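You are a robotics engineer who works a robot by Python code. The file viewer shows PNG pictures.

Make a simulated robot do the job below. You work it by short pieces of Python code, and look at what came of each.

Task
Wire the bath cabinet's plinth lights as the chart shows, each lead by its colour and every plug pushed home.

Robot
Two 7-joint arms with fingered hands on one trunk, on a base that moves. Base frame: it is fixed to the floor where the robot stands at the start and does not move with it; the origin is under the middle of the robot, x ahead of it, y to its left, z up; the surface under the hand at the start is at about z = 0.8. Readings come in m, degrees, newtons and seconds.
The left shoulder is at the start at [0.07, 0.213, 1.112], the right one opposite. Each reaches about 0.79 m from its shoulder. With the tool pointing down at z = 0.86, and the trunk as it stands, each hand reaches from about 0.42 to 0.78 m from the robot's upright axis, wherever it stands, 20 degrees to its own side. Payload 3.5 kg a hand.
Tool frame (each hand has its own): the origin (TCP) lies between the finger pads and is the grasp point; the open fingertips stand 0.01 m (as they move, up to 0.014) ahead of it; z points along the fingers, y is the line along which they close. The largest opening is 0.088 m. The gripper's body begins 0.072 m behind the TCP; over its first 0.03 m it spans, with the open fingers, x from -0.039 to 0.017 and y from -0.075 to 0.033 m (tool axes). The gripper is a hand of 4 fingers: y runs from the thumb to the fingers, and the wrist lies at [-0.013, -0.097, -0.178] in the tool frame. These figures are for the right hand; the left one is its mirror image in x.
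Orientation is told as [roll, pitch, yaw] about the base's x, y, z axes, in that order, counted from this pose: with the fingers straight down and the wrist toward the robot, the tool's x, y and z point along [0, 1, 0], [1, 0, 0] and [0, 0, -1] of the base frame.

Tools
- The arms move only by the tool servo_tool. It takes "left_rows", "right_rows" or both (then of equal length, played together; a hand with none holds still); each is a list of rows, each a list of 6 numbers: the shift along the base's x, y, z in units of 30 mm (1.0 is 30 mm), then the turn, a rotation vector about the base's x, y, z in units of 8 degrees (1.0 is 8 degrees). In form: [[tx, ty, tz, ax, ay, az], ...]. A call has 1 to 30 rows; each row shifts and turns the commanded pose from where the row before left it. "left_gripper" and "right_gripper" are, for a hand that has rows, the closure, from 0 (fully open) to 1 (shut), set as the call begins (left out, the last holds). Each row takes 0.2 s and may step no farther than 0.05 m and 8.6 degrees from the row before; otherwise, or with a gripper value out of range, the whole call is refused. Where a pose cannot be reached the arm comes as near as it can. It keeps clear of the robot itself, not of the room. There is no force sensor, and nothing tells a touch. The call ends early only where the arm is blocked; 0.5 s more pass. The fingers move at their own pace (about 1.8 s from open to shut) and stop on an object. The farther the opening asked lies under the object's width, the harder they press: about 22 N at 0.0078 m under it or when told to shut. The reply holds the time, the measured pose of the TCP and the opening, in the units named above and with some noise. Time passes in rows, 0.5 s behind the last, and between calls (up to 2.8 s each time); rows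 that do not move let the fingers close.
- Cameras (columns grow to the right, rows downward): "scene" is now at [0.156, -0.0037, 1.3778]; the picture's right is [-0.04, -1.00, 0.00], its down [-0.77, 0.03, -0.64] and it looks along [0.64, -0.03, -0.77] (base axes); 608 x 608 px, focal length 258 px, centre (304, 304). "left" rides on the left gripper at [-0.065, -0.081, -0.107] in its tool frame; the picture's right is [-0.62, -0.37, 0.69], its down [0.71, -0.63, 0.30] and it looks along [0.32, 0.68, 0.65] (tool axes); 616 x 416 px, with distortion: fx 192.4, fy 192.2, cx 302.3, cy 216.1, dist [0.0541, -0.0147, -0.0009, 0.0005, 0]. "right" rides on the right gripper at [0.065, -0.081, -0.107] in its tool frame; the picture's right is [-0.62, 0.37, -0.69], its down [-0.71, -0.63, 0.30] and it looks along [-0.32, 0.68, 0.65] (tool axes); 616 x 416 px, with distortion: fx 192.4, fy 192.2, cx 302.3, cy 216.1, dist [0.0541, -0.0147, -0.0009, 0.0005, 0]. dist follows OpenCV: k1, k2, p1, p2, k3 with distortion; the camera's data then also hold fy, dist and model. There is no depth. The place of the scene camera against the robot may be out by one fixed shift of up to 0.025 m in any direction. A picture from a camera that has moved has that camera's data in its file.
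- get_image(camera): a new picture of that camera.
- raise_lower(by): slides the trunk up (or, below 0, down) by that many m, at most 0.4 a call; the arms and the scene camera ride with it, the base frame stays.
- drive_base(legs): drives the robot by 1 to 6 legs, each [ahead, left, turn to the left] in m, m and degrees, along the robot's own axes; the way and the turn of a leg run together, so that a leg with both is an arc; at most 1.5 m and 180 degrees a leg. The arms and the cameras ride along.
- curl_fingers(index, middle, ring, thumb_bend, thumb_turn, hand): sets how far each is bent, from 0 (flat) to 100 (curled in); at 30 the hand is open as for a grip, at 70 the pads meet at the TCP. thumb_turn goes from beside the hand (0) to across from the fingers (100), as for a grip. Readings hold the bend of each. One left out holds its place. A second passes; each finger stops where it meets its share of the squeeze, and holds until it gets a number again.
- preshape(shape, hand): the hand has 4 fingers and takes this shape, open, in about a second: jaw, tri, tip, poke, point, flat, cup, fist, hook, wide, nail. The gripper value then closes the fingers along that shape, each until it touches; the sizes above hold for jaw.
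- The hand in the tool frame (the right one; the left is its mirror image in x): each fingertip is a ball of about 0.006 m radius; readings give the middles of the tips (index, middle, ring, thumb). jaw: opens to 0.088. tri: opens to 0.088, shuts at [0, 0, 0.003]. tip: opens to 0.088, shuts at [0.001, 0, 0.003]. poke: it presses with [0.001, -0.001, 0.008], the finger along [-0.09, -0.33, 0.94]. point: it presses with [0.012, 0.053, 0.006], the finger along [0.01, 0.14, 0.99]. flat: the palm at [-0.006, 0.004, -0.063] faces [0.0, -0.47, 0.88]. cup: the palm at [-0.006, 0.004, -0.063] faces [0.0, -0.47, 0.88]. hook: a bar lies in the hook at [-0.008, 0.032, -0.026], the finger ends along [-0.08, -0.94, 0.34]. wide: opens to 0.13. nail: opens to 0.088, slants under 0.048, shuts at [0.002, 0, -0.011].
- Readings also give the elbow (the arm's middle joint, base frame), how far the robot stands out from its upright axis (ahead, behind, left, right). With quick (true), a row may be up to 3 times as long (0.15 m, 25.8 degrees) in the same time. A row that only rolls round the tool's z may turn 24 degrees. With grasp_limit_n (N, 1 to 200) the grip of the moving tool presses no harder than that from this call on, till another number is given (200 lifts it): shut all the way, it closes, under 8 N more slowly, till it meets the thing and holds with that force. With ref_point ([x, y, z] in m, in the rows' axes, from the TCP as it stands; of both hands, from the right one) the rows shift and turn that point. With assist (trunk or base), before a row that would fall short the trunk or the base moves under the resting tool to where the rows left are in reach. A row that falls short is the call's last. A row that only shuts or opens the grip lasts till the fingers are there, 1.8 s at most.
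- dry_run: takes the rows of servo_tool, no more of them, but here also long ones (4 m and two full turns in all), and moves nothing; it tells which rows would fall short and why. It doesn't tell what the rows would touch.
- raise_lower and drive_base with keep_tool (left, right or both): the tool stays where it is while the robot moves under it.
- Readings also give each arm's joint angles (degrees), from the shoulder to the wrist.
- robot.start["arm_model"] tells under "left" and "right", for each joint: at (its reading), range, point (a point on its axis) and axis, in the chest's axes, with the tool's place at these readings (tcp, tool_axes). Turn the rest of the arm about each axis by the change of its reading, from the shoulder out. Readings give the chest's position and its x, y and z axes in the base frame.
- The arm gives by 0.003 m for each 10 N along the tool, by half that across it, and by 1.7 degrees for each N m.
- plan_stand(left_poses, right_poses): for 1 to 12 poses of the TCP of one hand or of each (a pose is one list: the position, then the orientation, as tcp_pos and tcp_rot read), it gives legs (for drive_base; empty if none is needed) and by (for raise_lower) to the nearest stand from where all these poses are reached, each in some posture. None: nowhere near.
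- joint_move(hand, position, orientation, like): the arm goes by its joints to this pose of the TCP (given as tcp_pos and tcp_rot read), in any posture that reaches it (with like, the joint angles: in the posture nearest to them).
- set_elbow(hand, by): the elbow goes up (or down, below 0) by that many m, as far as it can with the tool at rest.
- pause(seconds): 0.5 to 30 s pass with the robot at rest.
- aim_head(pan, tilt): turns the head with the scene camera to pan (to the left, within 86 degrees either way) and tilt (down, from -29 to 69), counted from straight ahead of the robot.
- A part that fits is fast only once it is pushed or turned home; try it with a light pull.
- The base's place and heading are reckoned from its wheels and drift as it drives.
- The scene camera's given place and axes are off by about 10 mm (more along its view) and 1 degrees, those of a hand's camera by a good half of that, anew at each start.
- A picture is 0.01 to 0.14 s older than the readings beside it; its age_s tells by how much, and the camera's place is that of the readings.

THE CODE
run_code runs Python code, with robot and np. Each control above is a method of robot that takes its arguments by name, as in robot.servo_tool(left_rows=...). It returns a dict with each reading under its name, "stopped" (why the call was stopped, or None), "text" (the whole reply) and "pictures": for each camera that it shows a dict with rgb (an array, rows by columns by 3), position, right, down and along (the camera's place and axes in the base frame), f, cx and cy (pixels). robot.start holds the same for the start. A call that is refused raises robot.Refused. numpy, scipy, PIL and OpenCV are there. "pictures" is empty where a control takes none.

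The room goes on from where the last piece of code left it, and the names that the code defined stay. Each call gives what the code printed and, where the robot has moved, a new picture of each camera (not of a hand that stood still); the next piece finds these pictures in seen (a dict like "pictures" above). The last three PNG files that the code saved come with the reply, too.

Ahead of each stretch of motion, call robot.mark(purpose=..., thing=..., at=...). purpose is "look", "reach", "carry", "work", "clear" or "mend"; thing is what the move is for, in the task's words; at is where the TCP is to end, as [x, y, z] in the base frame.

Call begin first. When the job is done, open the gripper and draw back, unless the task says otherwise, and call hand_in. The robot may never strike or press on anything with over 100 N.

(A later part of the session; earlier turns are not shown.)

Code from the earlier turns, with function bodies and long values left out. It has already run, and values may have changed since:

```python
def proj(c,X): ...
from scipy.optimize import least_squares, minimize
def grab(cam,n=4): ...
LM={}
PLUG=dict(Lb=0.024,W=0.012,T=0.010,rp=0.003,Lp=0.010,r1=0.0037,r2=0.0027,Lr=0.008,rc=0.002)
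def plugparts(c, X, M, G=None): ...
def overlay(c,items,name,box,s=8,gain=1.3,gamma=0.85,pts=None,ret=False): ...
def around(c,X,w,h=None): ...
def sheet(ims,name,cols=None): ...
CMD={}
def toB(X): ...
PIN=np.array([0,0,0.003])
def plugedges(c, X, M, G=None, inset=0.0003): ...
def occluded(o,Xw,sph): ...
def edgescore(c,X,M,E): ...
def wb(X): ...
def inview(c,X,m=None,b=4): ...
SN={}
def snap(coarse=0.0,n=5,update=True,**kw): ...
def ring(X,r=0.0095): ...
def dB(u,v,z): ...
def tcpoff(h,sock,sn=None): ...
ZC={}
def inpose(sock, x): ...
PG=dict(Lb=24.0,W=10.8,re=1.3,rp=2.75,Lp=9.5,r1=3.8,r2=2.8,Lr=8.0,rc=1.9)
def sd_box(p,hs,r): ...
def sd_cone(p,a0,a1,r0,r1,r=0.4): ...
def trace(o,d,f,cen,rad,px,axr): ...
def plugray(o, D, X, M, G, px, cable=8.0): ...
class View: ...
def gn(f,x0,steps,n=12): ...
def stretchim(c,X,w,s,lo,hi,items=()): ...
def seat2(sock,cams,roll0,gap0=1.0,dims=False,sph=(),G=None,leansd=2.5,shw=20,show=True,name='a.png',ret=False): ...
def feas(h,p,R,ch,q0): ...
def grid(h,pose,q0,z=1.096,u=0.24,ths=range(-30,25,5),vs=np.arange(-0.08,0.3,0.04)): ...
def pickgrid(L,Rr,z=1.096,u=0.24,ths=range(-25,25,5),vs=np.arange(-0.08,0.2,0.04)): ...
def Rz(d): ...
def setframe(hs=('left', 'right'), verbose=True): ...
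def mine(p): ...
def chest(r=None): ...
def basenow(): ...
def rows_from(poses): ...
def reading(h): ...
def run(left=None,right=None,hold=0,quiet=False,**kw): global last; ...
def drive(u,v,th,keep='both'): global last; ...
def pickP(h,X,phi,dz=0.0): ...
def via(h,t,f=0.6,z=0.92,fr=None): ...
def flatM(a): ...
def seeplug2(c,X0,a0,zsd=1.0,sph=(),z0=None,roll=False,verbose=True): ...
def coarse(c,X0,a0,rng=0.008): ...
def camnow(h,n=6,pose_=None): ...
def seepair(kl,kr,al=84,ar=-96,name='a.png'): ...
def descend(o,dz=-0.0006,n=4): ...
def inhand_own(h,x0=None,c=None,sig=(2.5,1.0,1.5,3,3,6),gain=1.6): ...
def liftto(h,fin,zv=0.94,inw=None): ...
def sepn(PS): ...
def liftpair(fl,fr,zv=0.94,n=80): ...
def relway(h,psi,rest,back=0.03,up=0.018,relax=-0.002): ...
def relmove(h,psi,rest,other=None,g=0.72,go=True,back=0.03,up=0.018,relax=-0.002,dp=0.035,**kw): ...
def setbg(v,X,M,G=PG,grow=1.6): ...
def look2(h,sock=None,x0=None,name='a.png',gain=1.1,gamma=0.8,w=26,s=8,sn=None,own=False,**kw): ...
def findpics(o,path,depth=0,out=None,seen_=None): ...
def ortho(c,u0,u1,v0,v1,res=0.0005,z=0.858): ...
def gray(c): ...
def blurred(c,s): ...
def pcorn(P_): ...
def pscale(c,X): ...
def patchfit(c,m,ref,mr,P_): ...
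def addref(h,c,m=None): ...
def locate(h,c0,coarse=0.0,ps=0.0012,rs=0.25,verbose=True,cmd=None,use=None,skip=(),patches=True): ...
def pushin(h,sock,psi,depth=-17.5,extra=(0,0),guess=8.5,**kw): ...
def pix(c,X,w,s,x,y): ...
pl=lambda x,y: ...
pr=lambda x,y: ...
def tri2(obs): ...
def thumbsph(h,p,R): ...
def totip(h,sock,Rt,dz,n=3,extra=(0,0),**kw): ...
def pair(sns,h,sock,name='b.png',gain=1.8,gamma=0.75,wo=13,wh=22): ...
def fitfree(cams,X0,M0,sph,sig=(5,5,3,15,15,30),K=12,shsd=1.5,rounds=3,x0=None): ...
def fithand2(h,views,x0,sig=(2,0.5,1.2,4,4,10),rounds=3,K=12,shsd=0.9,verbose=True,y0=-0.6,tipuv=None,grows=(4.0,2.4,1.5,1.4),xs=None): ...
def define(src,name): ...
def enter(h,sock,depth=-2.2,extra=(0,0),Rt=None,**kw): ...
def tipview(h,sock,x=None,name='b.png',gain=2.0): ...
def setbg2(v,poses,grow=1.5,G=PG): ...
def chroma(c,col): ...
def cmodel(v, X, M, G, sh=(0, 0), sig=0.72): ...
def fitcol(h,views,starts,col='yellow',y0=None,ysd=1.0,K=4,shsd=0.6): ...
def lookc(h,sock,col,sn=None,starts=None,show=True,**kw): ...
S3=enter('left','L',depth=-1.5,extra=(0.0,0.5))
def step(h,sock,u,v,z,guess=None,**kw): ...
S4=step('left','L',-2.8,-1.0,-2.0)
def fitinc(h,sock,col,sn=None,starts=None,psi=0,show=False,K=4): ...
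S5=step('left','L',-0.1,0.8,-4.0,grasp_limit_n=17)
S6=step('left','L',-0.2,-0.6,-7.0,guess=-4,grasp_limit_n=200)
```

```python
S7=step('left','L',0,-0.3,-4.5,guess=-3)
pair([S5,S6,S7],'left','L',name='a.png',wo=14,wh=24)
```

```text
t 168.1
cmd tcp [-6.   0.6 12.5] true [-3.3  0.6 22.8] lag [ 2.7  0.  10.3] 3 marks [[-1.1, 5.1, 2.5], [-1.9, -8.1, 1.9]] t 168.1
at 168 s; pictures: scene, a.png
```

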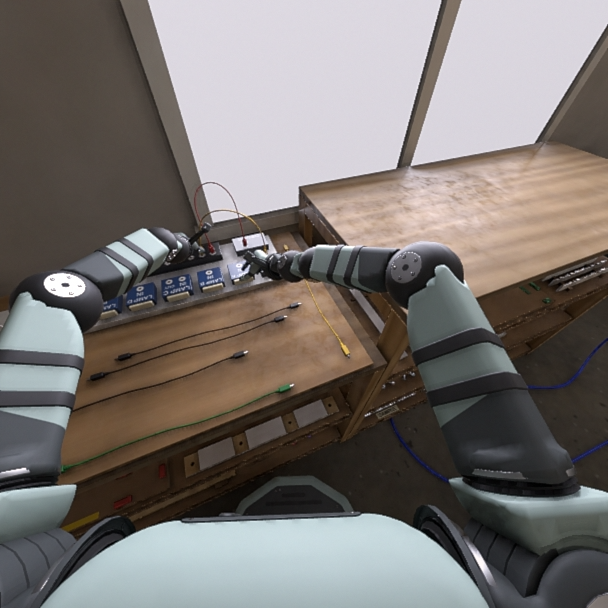

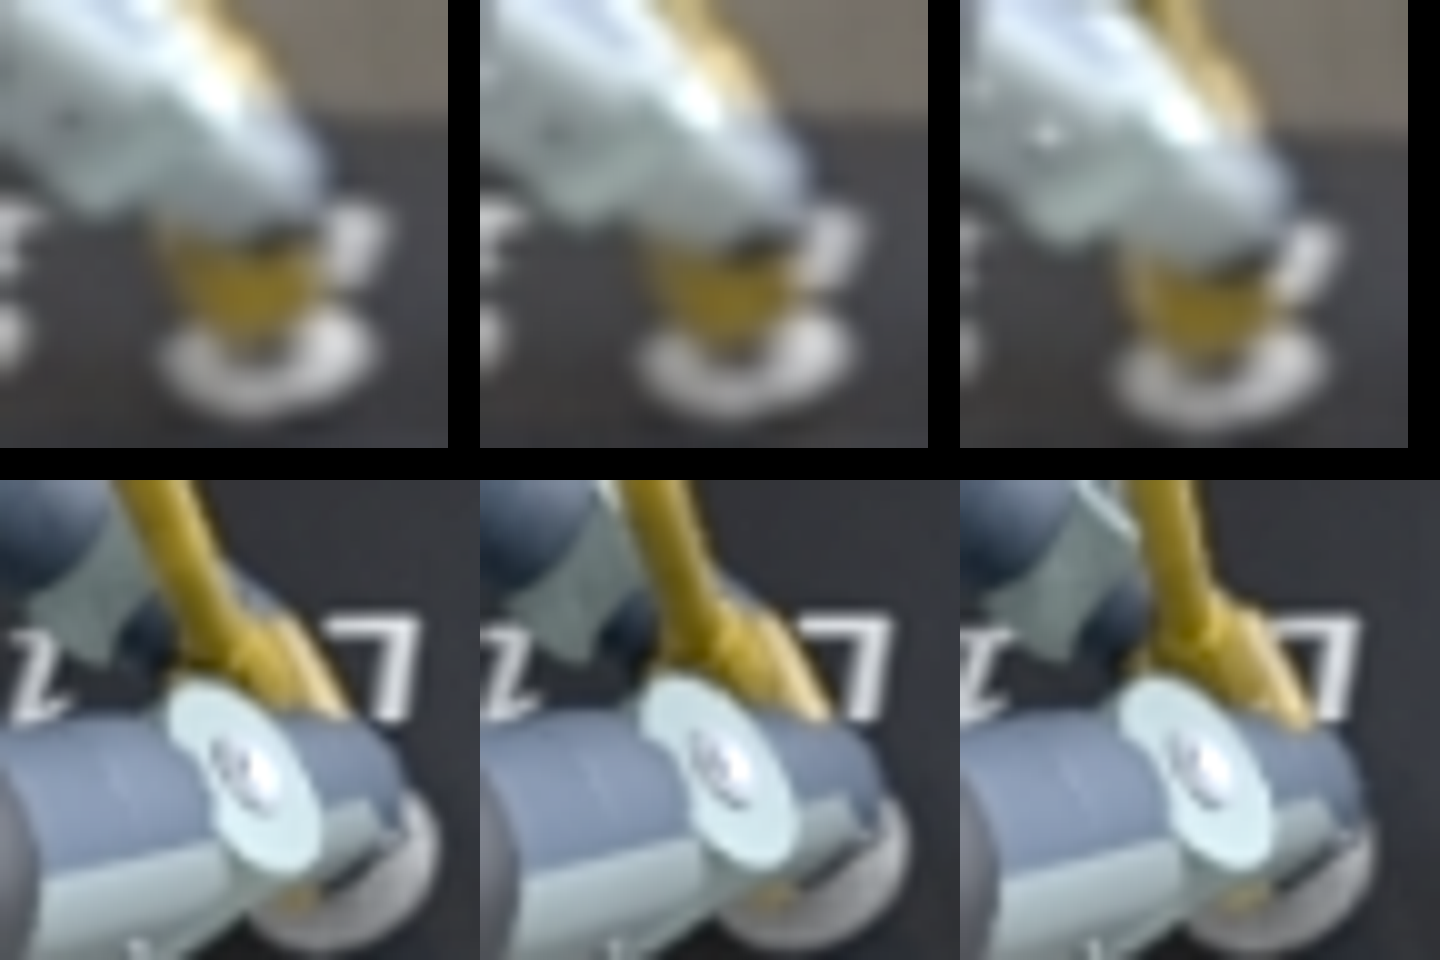

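```python
c=locate('right',grab('right',16),verbose=False)['c'];ims=[]
for s_,roll in(('L',-78),('IN',-66)):
    b=around(c,LM[s_]+[0,0,0.006],10);ims.append(overlay(c,[],'',b,26,gain=2,gamma=0.8,ret=True))
    for g in(2,5): ims.append(overlay(c,[plugparts(c,*inpose(s_,[g,0,0,roll,0,0])),proj(c,ring(LM[s_],0.0091))],'',b,26,gain=2,gamma=0.8,ret=True))
sheet(ims,'a.png',3)
def bottomfit(sock,c,roll0,gap0=3.5,sph=(),top=0.016,G=PG):
    S=LM[sock];v=View(c,np.vstack([ring(S,0.0100),ring(S+[0,0,top],0.0075)]),2,sph);out=[]
    def f(x):
        X,M=inpose(sock,[x[0],x[1],x[2],x[3],0,0]);return np.r_[v.model(X,M,G,S,x[4:6],abs(x[6])),x[1:3]/3*3,(x[3]-roll0)/15*3,x[4:6]*v.mm*8,(x[6]-0.7)*30]
    for g in(1.5,3.5,6):
        x,r,sd=gn(f,[g,0,0,roll0,0,0,0.7],[0.2,0.5,0.5,2,0.1,0.1,0.05]);out.append((round(r@r),x.round(1).tolist()))
    out.sort();print(sock,out);f(np.array(out[0][1]));return out[0][1],v
sp=thumbsph('left',*CMD['left'])[:5]
x1,v1=bottomfit('L',c,-78,sph=sp);x2,v2=bottomfit('IN',c,-66);sheet(v1.show(gain=2)+v2.show(gain=2),'b.png')
```

```text
L [(100, [4.6, 0.2, -0.3, -75.4, 0.0, 0.0, 0.7]), (100, [4.6, 0.2, -0.2, -75.2, 0.0, 0.0, 0.7]), (101, [4.5, 0.1, -0.4, -66.4, 0.0, 0.0, 0.7])]
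IN [(256, [3.4, -0.2, 1.4, -70.2, 0.0, 0.0, 0.7]), (256, [3.5, -0.2, 1.3, -70.2, 0.0, 0.0, 0.7]), (260, [1.6, -0.5, 1.0, -71.3, -0.0, 0.1, 0.7])]
at 168 s; pictures: a.png, b.png
```

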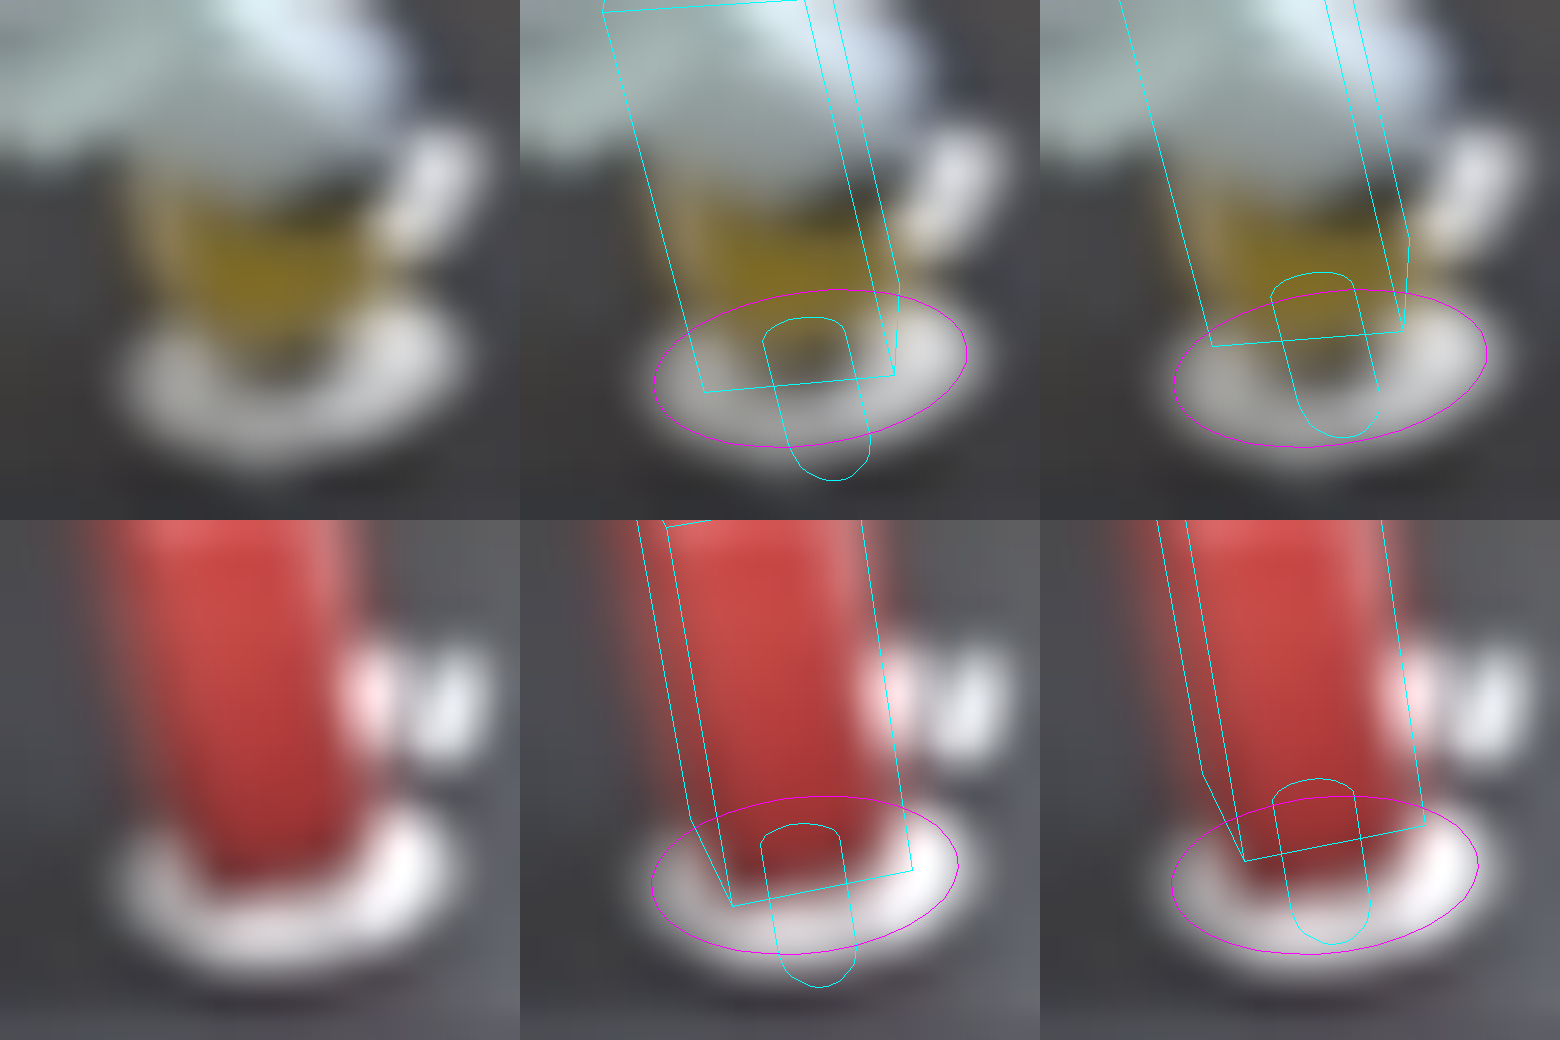

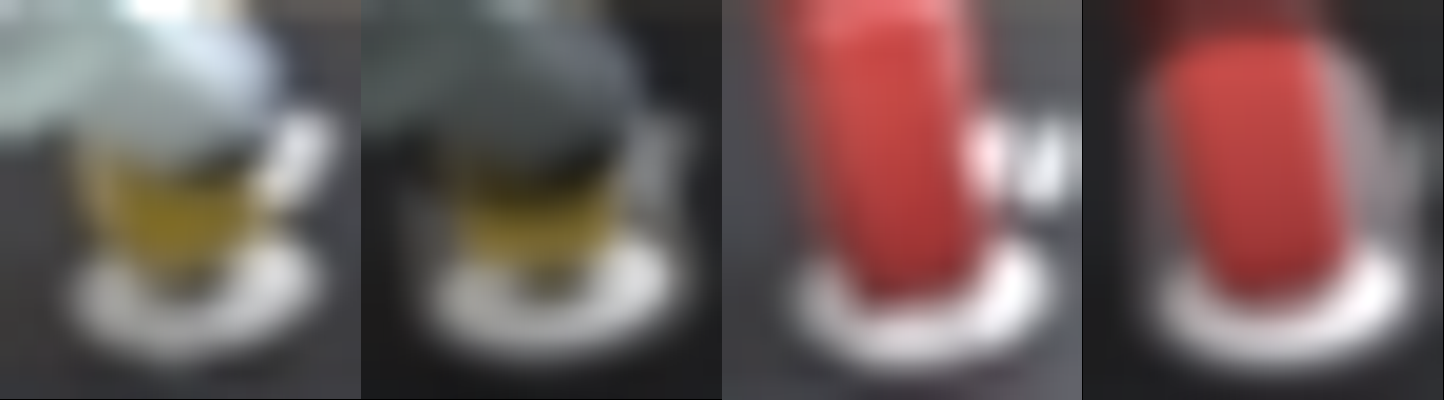

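```python
def leanfit(h,sock,gap,roll0,sn=None,gsd=0.4,show=False,starts=((0,0),(4,0),(0,-4),(4,-4),(-4,0),(0,4)),gain=1.5):
    sn=sn or SN;o='left' if h=='right' else 'right';S=LM[sock];cams=[sn[k]['c'] for k in(h,o) if inview(sn[k]['c'],S+[0,0,0.015],b=12)[0][0]];sp=thumbsph(h,sn[h]['p'],sn[h]['R'])
    res=[]
    for l in starts:
        x=np.array([gap,l[0],l[1],roll0,0,0.])
        for it in range(2):
            X,M=inpose(sock,x);Es=[]
            for c in cams:
                pts,tan,wt=plugedges(c,X,M,dict(PLUG,W=0.0114,T=0.0114,Lr=0.0095,r1=0.0041));Pw=X+pts@M.T;m=~occluded(c['position'],Pw,sp)&(Pw[:,2]>S[2]+0.0005);Es.append((pts[m],tan[m],wt[m]))
            tot=sum(E[2].sum() for E in Es);sg=np.array([gsd,6,6,12,.3,.3]);x0=np.array([gap,0,0,roll0,0,0.])
            s=minimize(lambda z:-sum(edgescore(c,*inpose(sock,x0+z*sg),E) for c,E in zip(cams,Es))/tot*100+z@z*2,(x-x0)/sg,method='L-BFGS-B',options=dict(eps=0.03,maxiter=25));x=x0+s.x*sg
        res.append((round(s.fun),x.round(1).tolist()))
    res.sort();print(res[:3]);x=np.array(res[0][1]);X,M=inpose(sock,x)
    ims=[overlay(c,[plugparts(c,X,M,dict(PLUG,W=0.0114,T=0.0114,Lr=0.0095,r1=0.0041))],'',around(c,X-M[:,0]*0.005,int(3.8/np.linalg.norm(X-c['position']))),int(np.linalg.norm(X-c['position'])*66),gain=gain,ret=True) for c in cams]
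    return x,ims
ims=[]
for sn,g in((S4,6.2),(S5,5.6),(S7,4.6)):
    x,im=leanfit('left','L',g,-72,sn);ims+=im
sheet(ims[0::2]+ims[1::2],'a.png',3)
```

```text
[(-181, [6.2, 4.0, -2.9, -71.5, 0.0, 0.0]), (-178, [6.2, 4.1, -2.6, -72.3, 0.0, -0.0]), (-172, [6.2, 0.8, -3.7, -74.3, 0.0, -0.0])]
[(-189, [5.6, -2.9, 0.9, -74.9, -0.0, 0.0]), (-189, [5.6, -2.2, 1.2, -73.5, -0.0, 0.0]), (-189, [5.6, -1.5, 1.4, -72.7, -0.0, 0.0])]
[(-169, [4.6, -4.4, -4.5, -79.1, 0.0, -0.0]), (-167, [4.6, -5.0, -4.3, -88.7, -0.0, 0.1]), (-163, [4.6, -0.8, -3.0, -80.5, -0.0, 0.1])]
at 168 s; pictures: a.png
```

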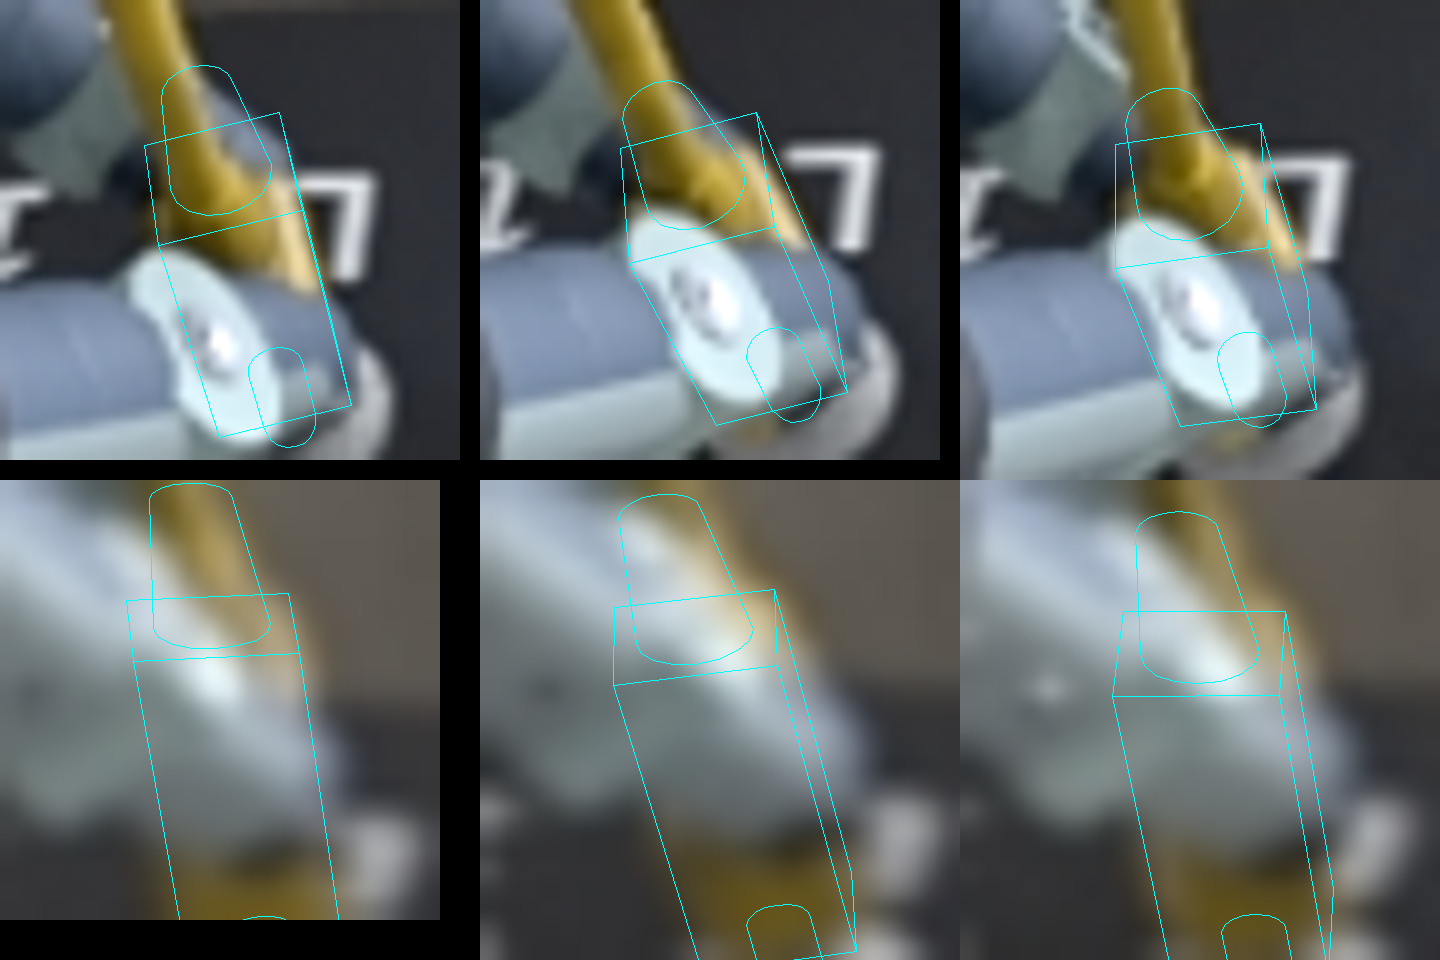

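```python
GG=dict(PLUG,W=0.0114,T=0.0114,Lr=0.0095,r1=0.0041)
c=S7['left']['c'];b=(282,226,326,280);ims=[overlay(c,[],'',b,14,gain=1.9,gamma=0.7,ret=True)]
for lu,lv in((0,-3),(-5,-3),(-9,-3)):
    ims.append(overlay(c,[plugparts(c,*inpose('L',[4.6,lu,lv,-62,0,0]),GG),proj(c,ring(LM['L'],0.0091))],'',b,14,gain=1.9,gamma=0.7,ret=True))
sheet(ims,'a.png',4)
print(toB(c['position']-LM['L']))
```

```text
[-0.0906 -0.0478  0.136 ]
at 168 s; pictures: none, as the robot has not moved
```

View a.png

```text
The path a.png is not an absolute path, it should start with `/`. Maybe you meant /a.png?
```

```python
import os;print(os.getcwd());sheet(ims,'c.png',2)
```

```text
/workdir/runs/start0
at 168 s; pictures: c.png
```

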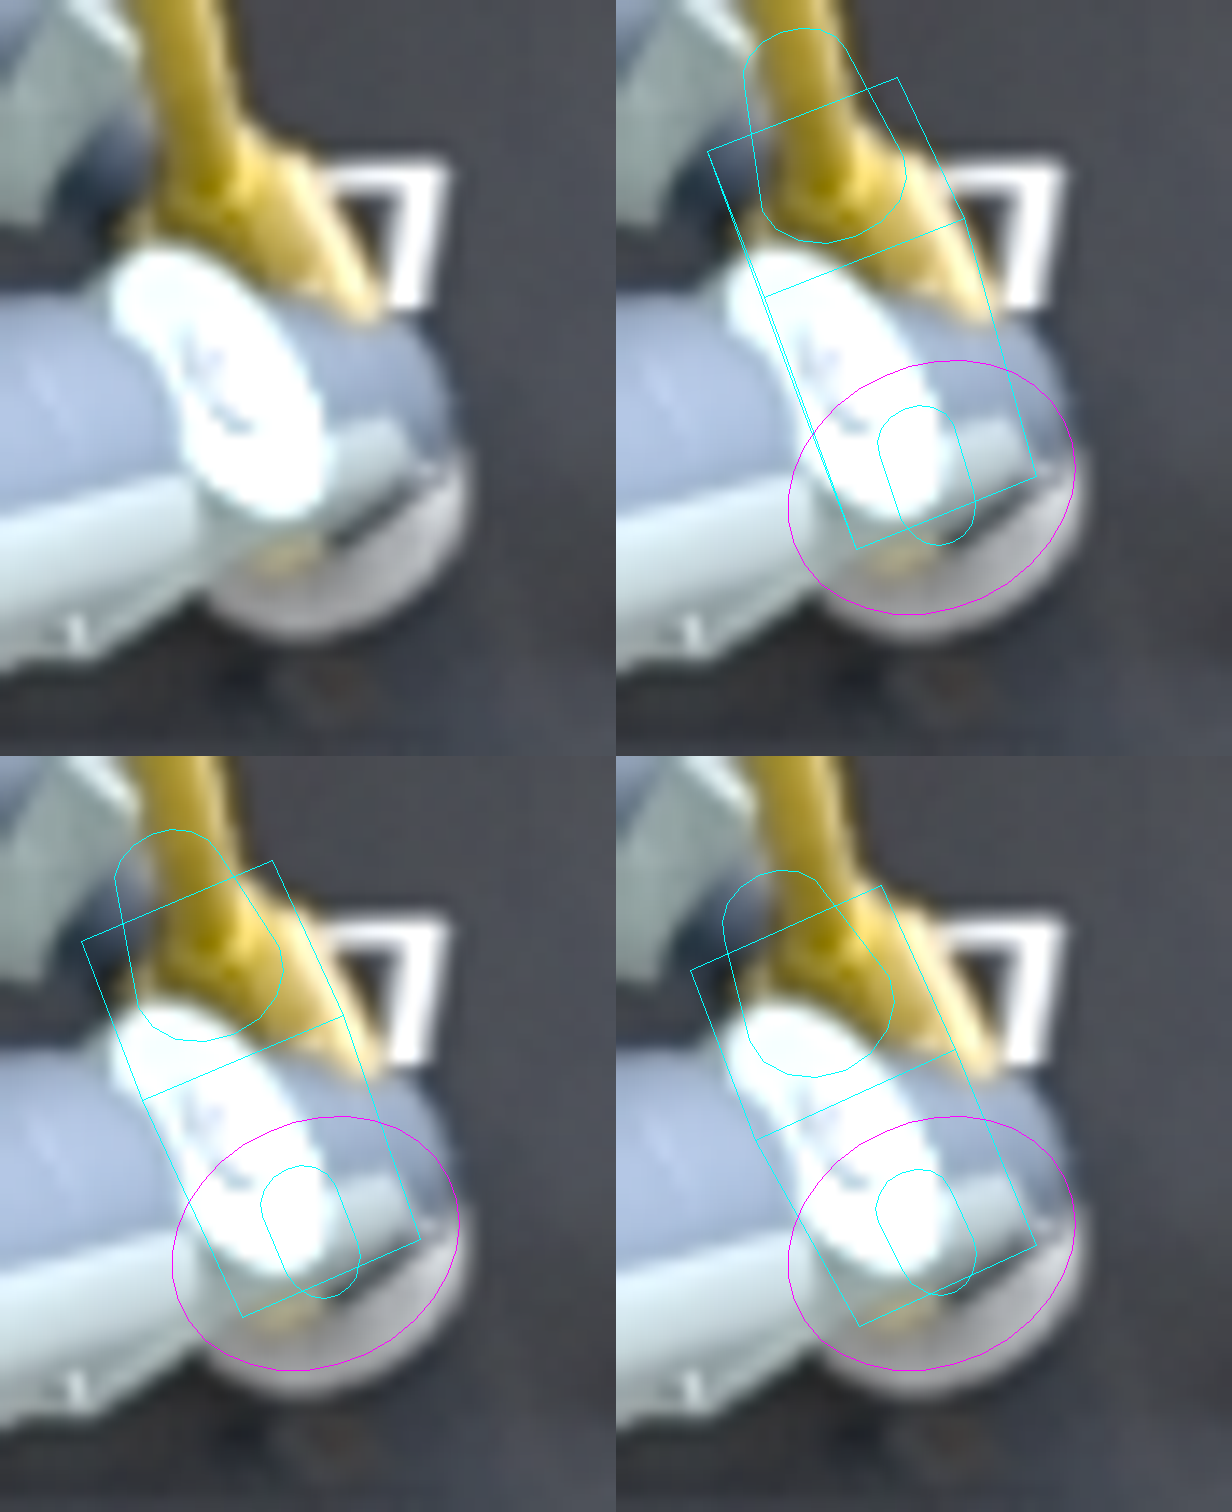

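```python
p,R=CMD['left'];d=dB(2.0,2.8,0)
run(left=[(p,R),(p+d*0.5+[0,0,0.001],R),(p+d+[0,0,0.001],R),(p+d,R)],quiet=True);ZC['left']=ZC['left']+[2,2.8,0];CMD['left']=(p+d*0.7-[0,0,0.001],R)
S8=snap(0.003,n=8,ps=0.003,verbose=False);t=tcpoff('left','L');print(ZC['left'],t,t-ZC['left'],last['left_fingertips'])
pair([S6,S7,S8],'left','L',name='a.png',wo=14,wh=24)
x1,v1=bottomfit('L',S8['right']['c'],-60,sph=thumbsph('left',*CMD['left'])[:5])
```

```text
t 169.0
[-4.0049  3.3532 12.531 ] [-2.6  1.5 24. ] [ 1.4049 -1.8532 11.469 ] [[-0.0011, 0.0051, 0.0025], [0.0069, -0.0019, -0.0501], [0.0208, -0.0043, -0.0559], [-0.0025, -0.0102, 0.0018]]
L [(91, [4.4, -0.1, -0.0, -58.9, 0.1, -0.0, 0.7]), (91, [4.4, -0.1, 0.0, -58.7, 0.1, -0.0, 0.7]), (91, [4.4, -0.0, 0.0, -58.7, 0.1, -0.0, 0.7])]
at 169 s; pictures: scene, a.png
```

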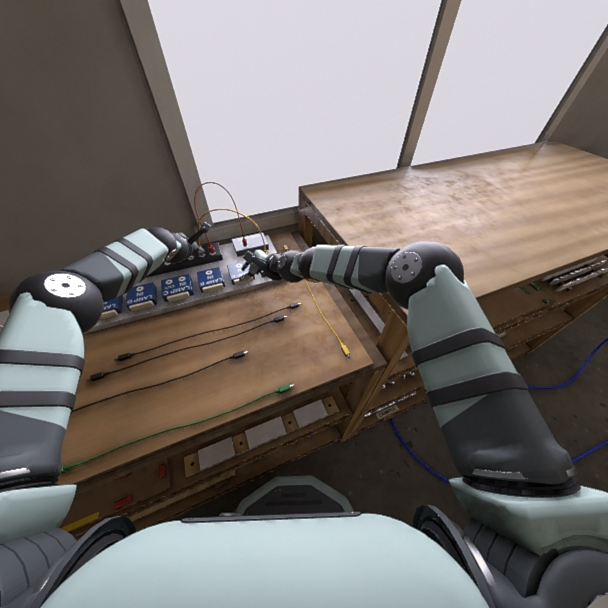

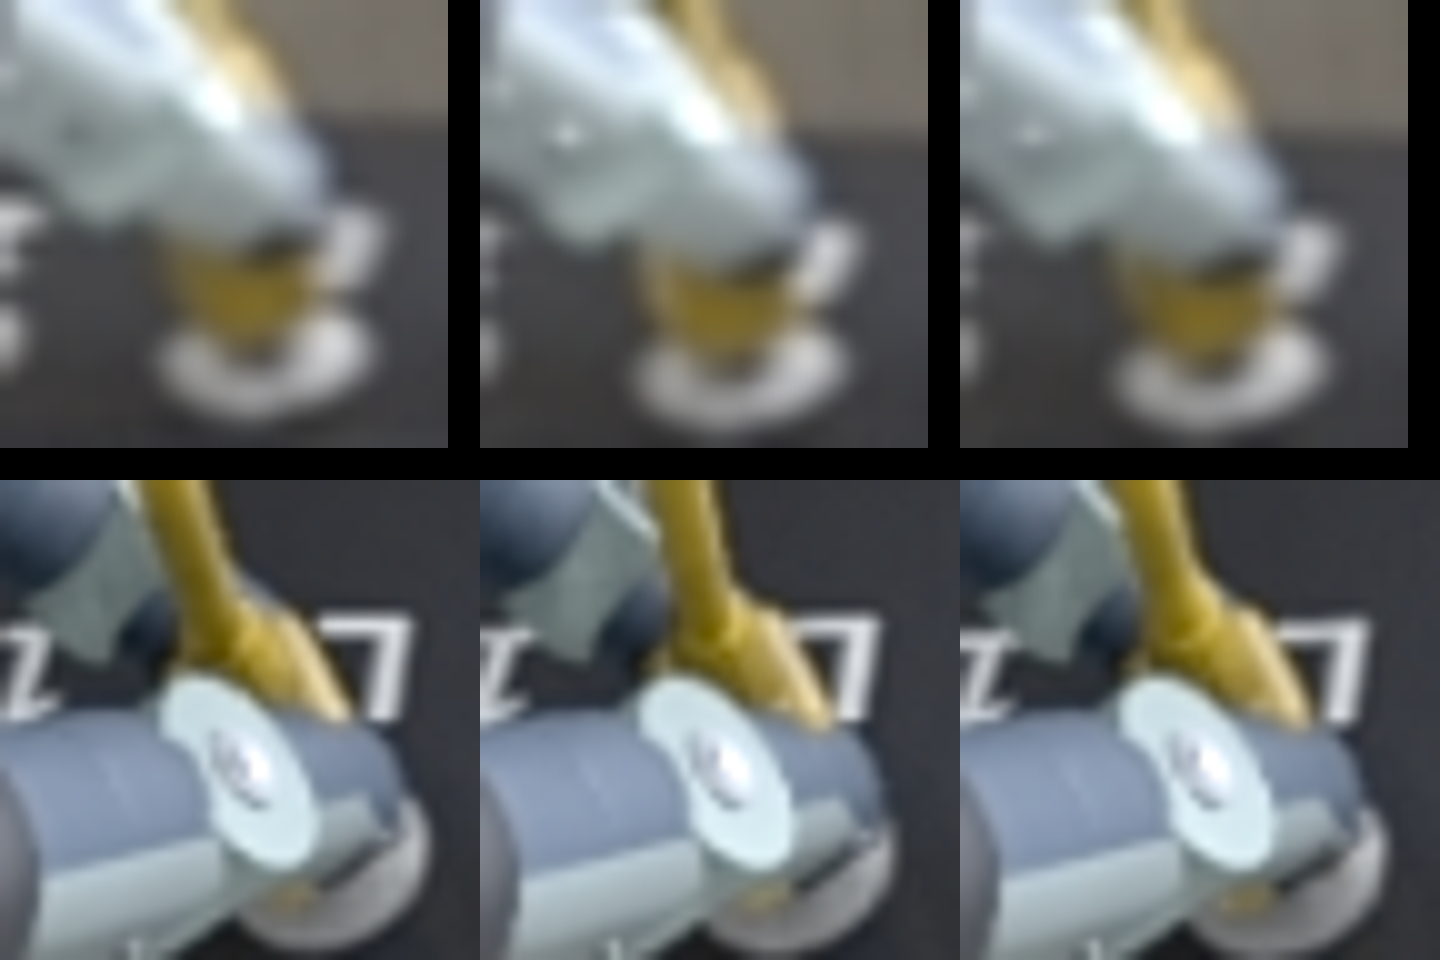

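```python
S9=step('left','L',0.6,0,9.0,guess=1.5)
pair([S7,S8,S9],'left','L',name='a.png',wo=14,wh=24)
x1,v1=bottomfit('L',S9['right']['c'],-60,sph=thumbsph('left',*CMD['left'])[:5])
def leanview(h,sock,gap,roll,leans=((0,0),(-4,0),(0,-4)),sn=None,name='c.png',gain=1.9):
    sn=sn or SN;o='left' if h=='right' else 'right';ims=[]
    for k in(h,o):
        c=sn[k]['c'];d=np.linalg.norm(c['position']-LM[sock]);w=int(3.3/d+2);b=around(c,LM[sock]+[0,0,0.019],w*0.9,w*1.2);s=int(230/w)
        ims.append(overlay(c,[],'',b,s,gain=gain,gamma=0.7,ret=True))
        for lu,lv in leans: ims.append(overlay(c,[plugparts(c,*inpose(sock,[gap,lu,lv,roll,0,0]),GG),proj(c,ring(LM[sock],0.0091))],'',b,s,gain=gain,gamma=0.7,ret=True))
    sheet(ims,name,len(leans)+1)
leanview('left','L',x1[0],-55,leans=((0,0),(-5,0)))
```

```text
t 170.5
cmd tcp [-3.4  3.4 21.5] true [-2.4  2.1 25.3] lag [ 1.  -1.3  3.8] 5 marks [[-1.1, 5.1, 2.5], [-1.8, -8.8, 1.6]] t 170.5
L [(123, [4.5, 0.2, -0.7, -57.9, 0.0, -0.0, 0.7]), (123, [4.5, 0.2, -0.6, -57.7, 0.1, -0.0, 0.7]), (123, [4.6, 0.1, -0.4, -58.5, 0.1, -0.0, 0.7])]
at 171 s; pictures: scene, a.png, c.png
```

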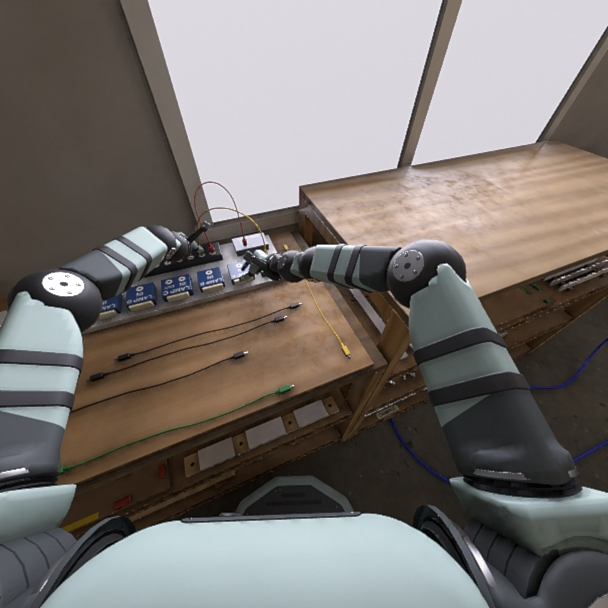

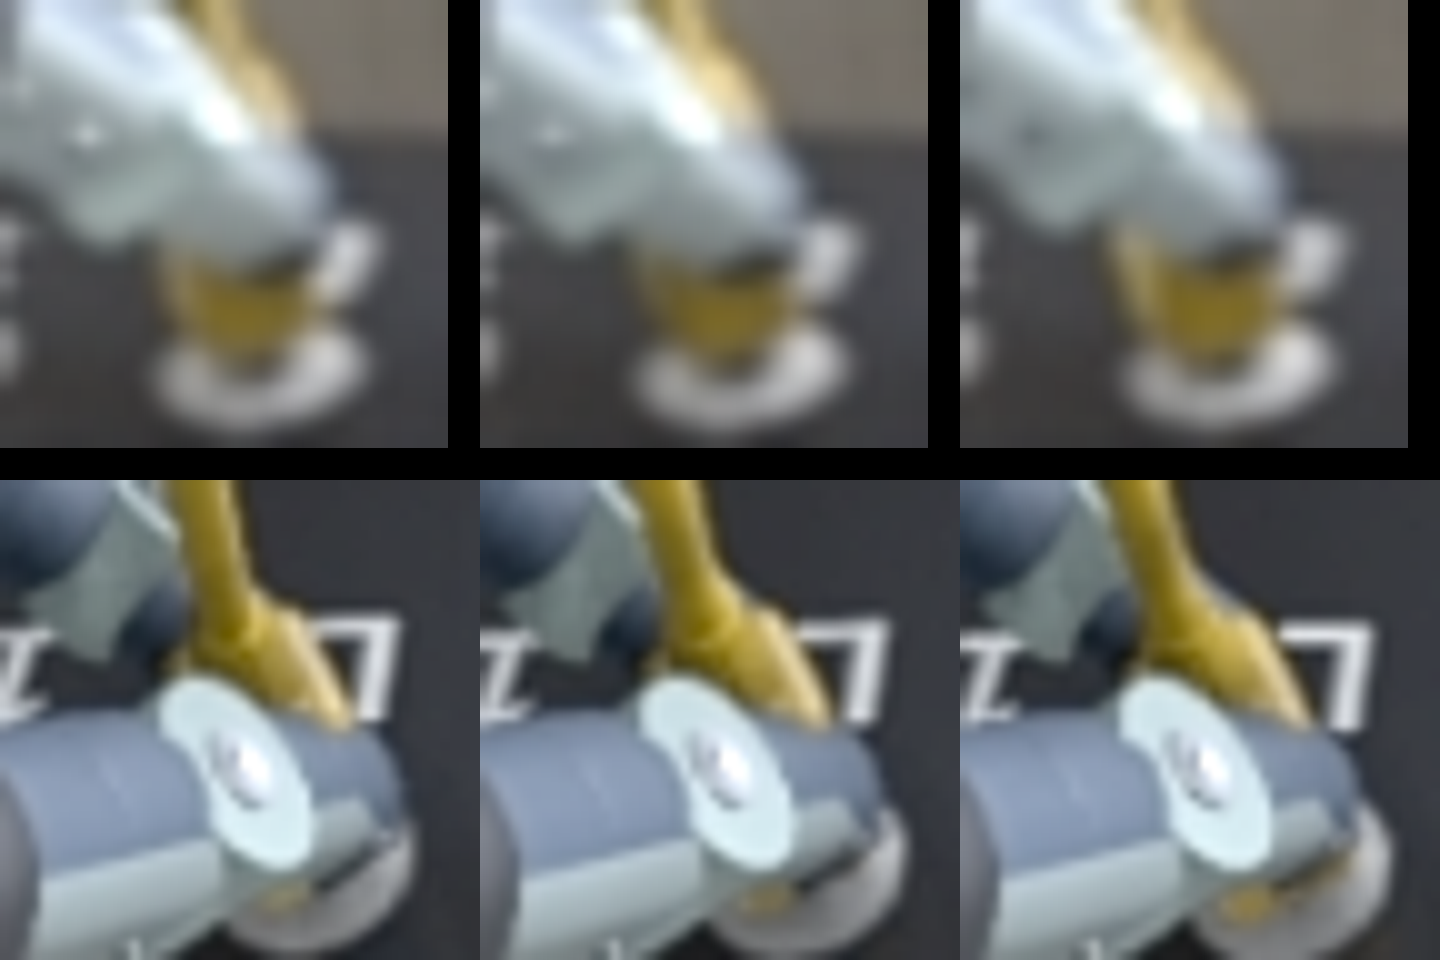

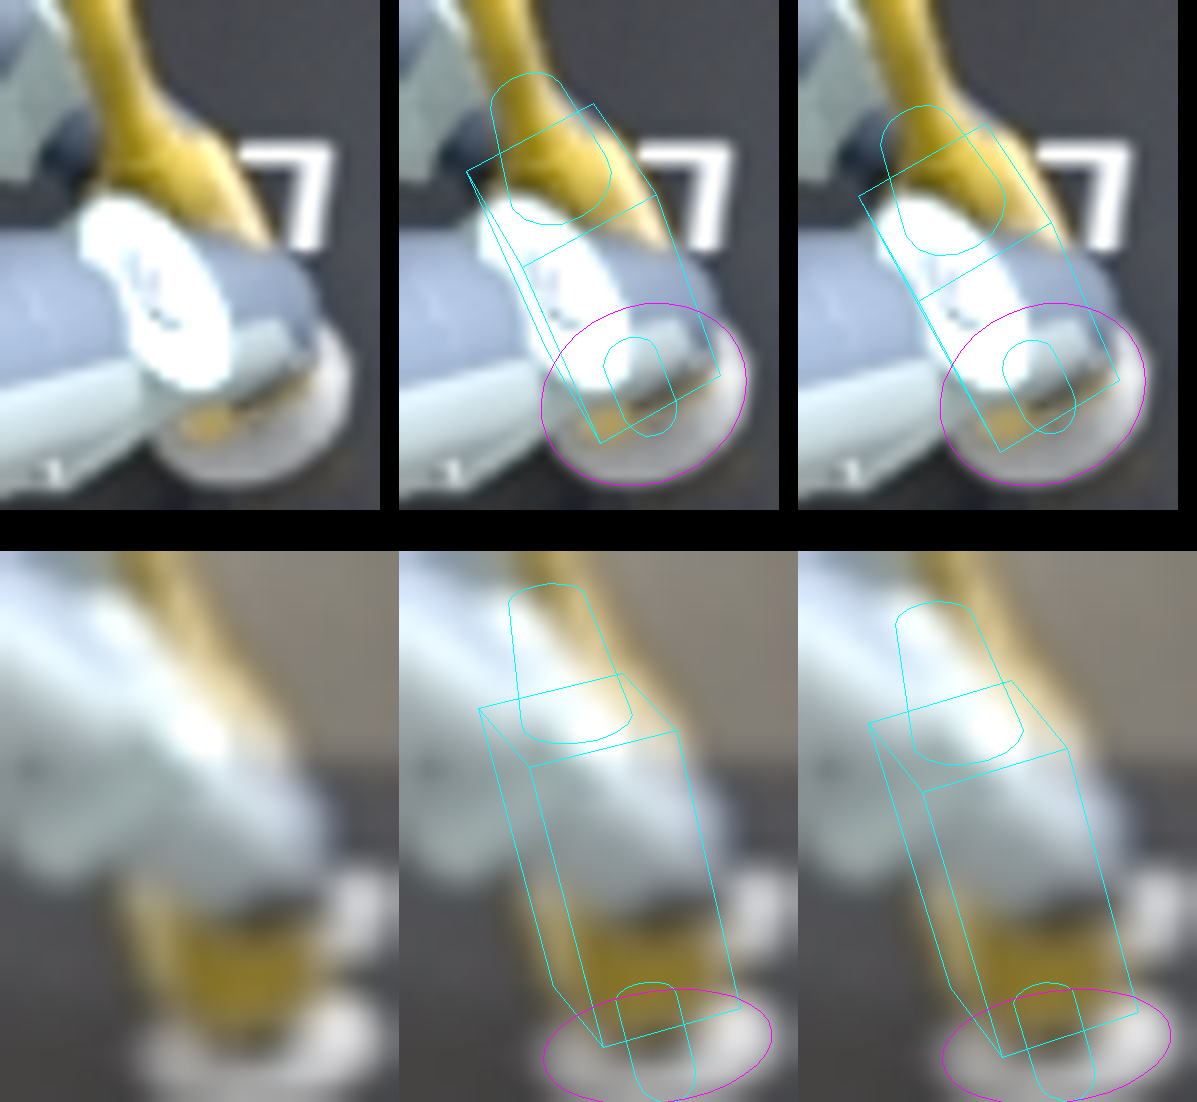

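```python
S10=step('left','L',0.9,0.2,-12.5,guess=-3.5)
pair([S8,S9,S10],'left','L',name='a.png',wo=14,wh=24)
x1,v1=bottomfit('L',S10['right']['c'],-58,sph=thumbsph('left',*CMD['left'])[:5])
leanview('left','L',x1[0],-55,leans=((0,0),(-5,0)))
```

```text
t 172.1
cmd tcp [-2.5  3.6  9. ] true [-1.   2.8 18.8] lag [ 1.5 -0.8  9.8] 4 marks [[-0.9, 6.3, 3.1], [-3.5, -8.5, 2.5]] t 172.1
L [(87, [-1.9, 0.1, -0.1, -59.2, 0.0, -0.0, 0.7]), (103, [2.7, 0.0, 0.5, -60.3, 0.1, -0.0, 0.7]), (103, [3.0, -0.1, 0.3, -60.7, 0.2, -0.0, 0.7])]
at 172 s; pictures: scene, left, a.png, c.png
```

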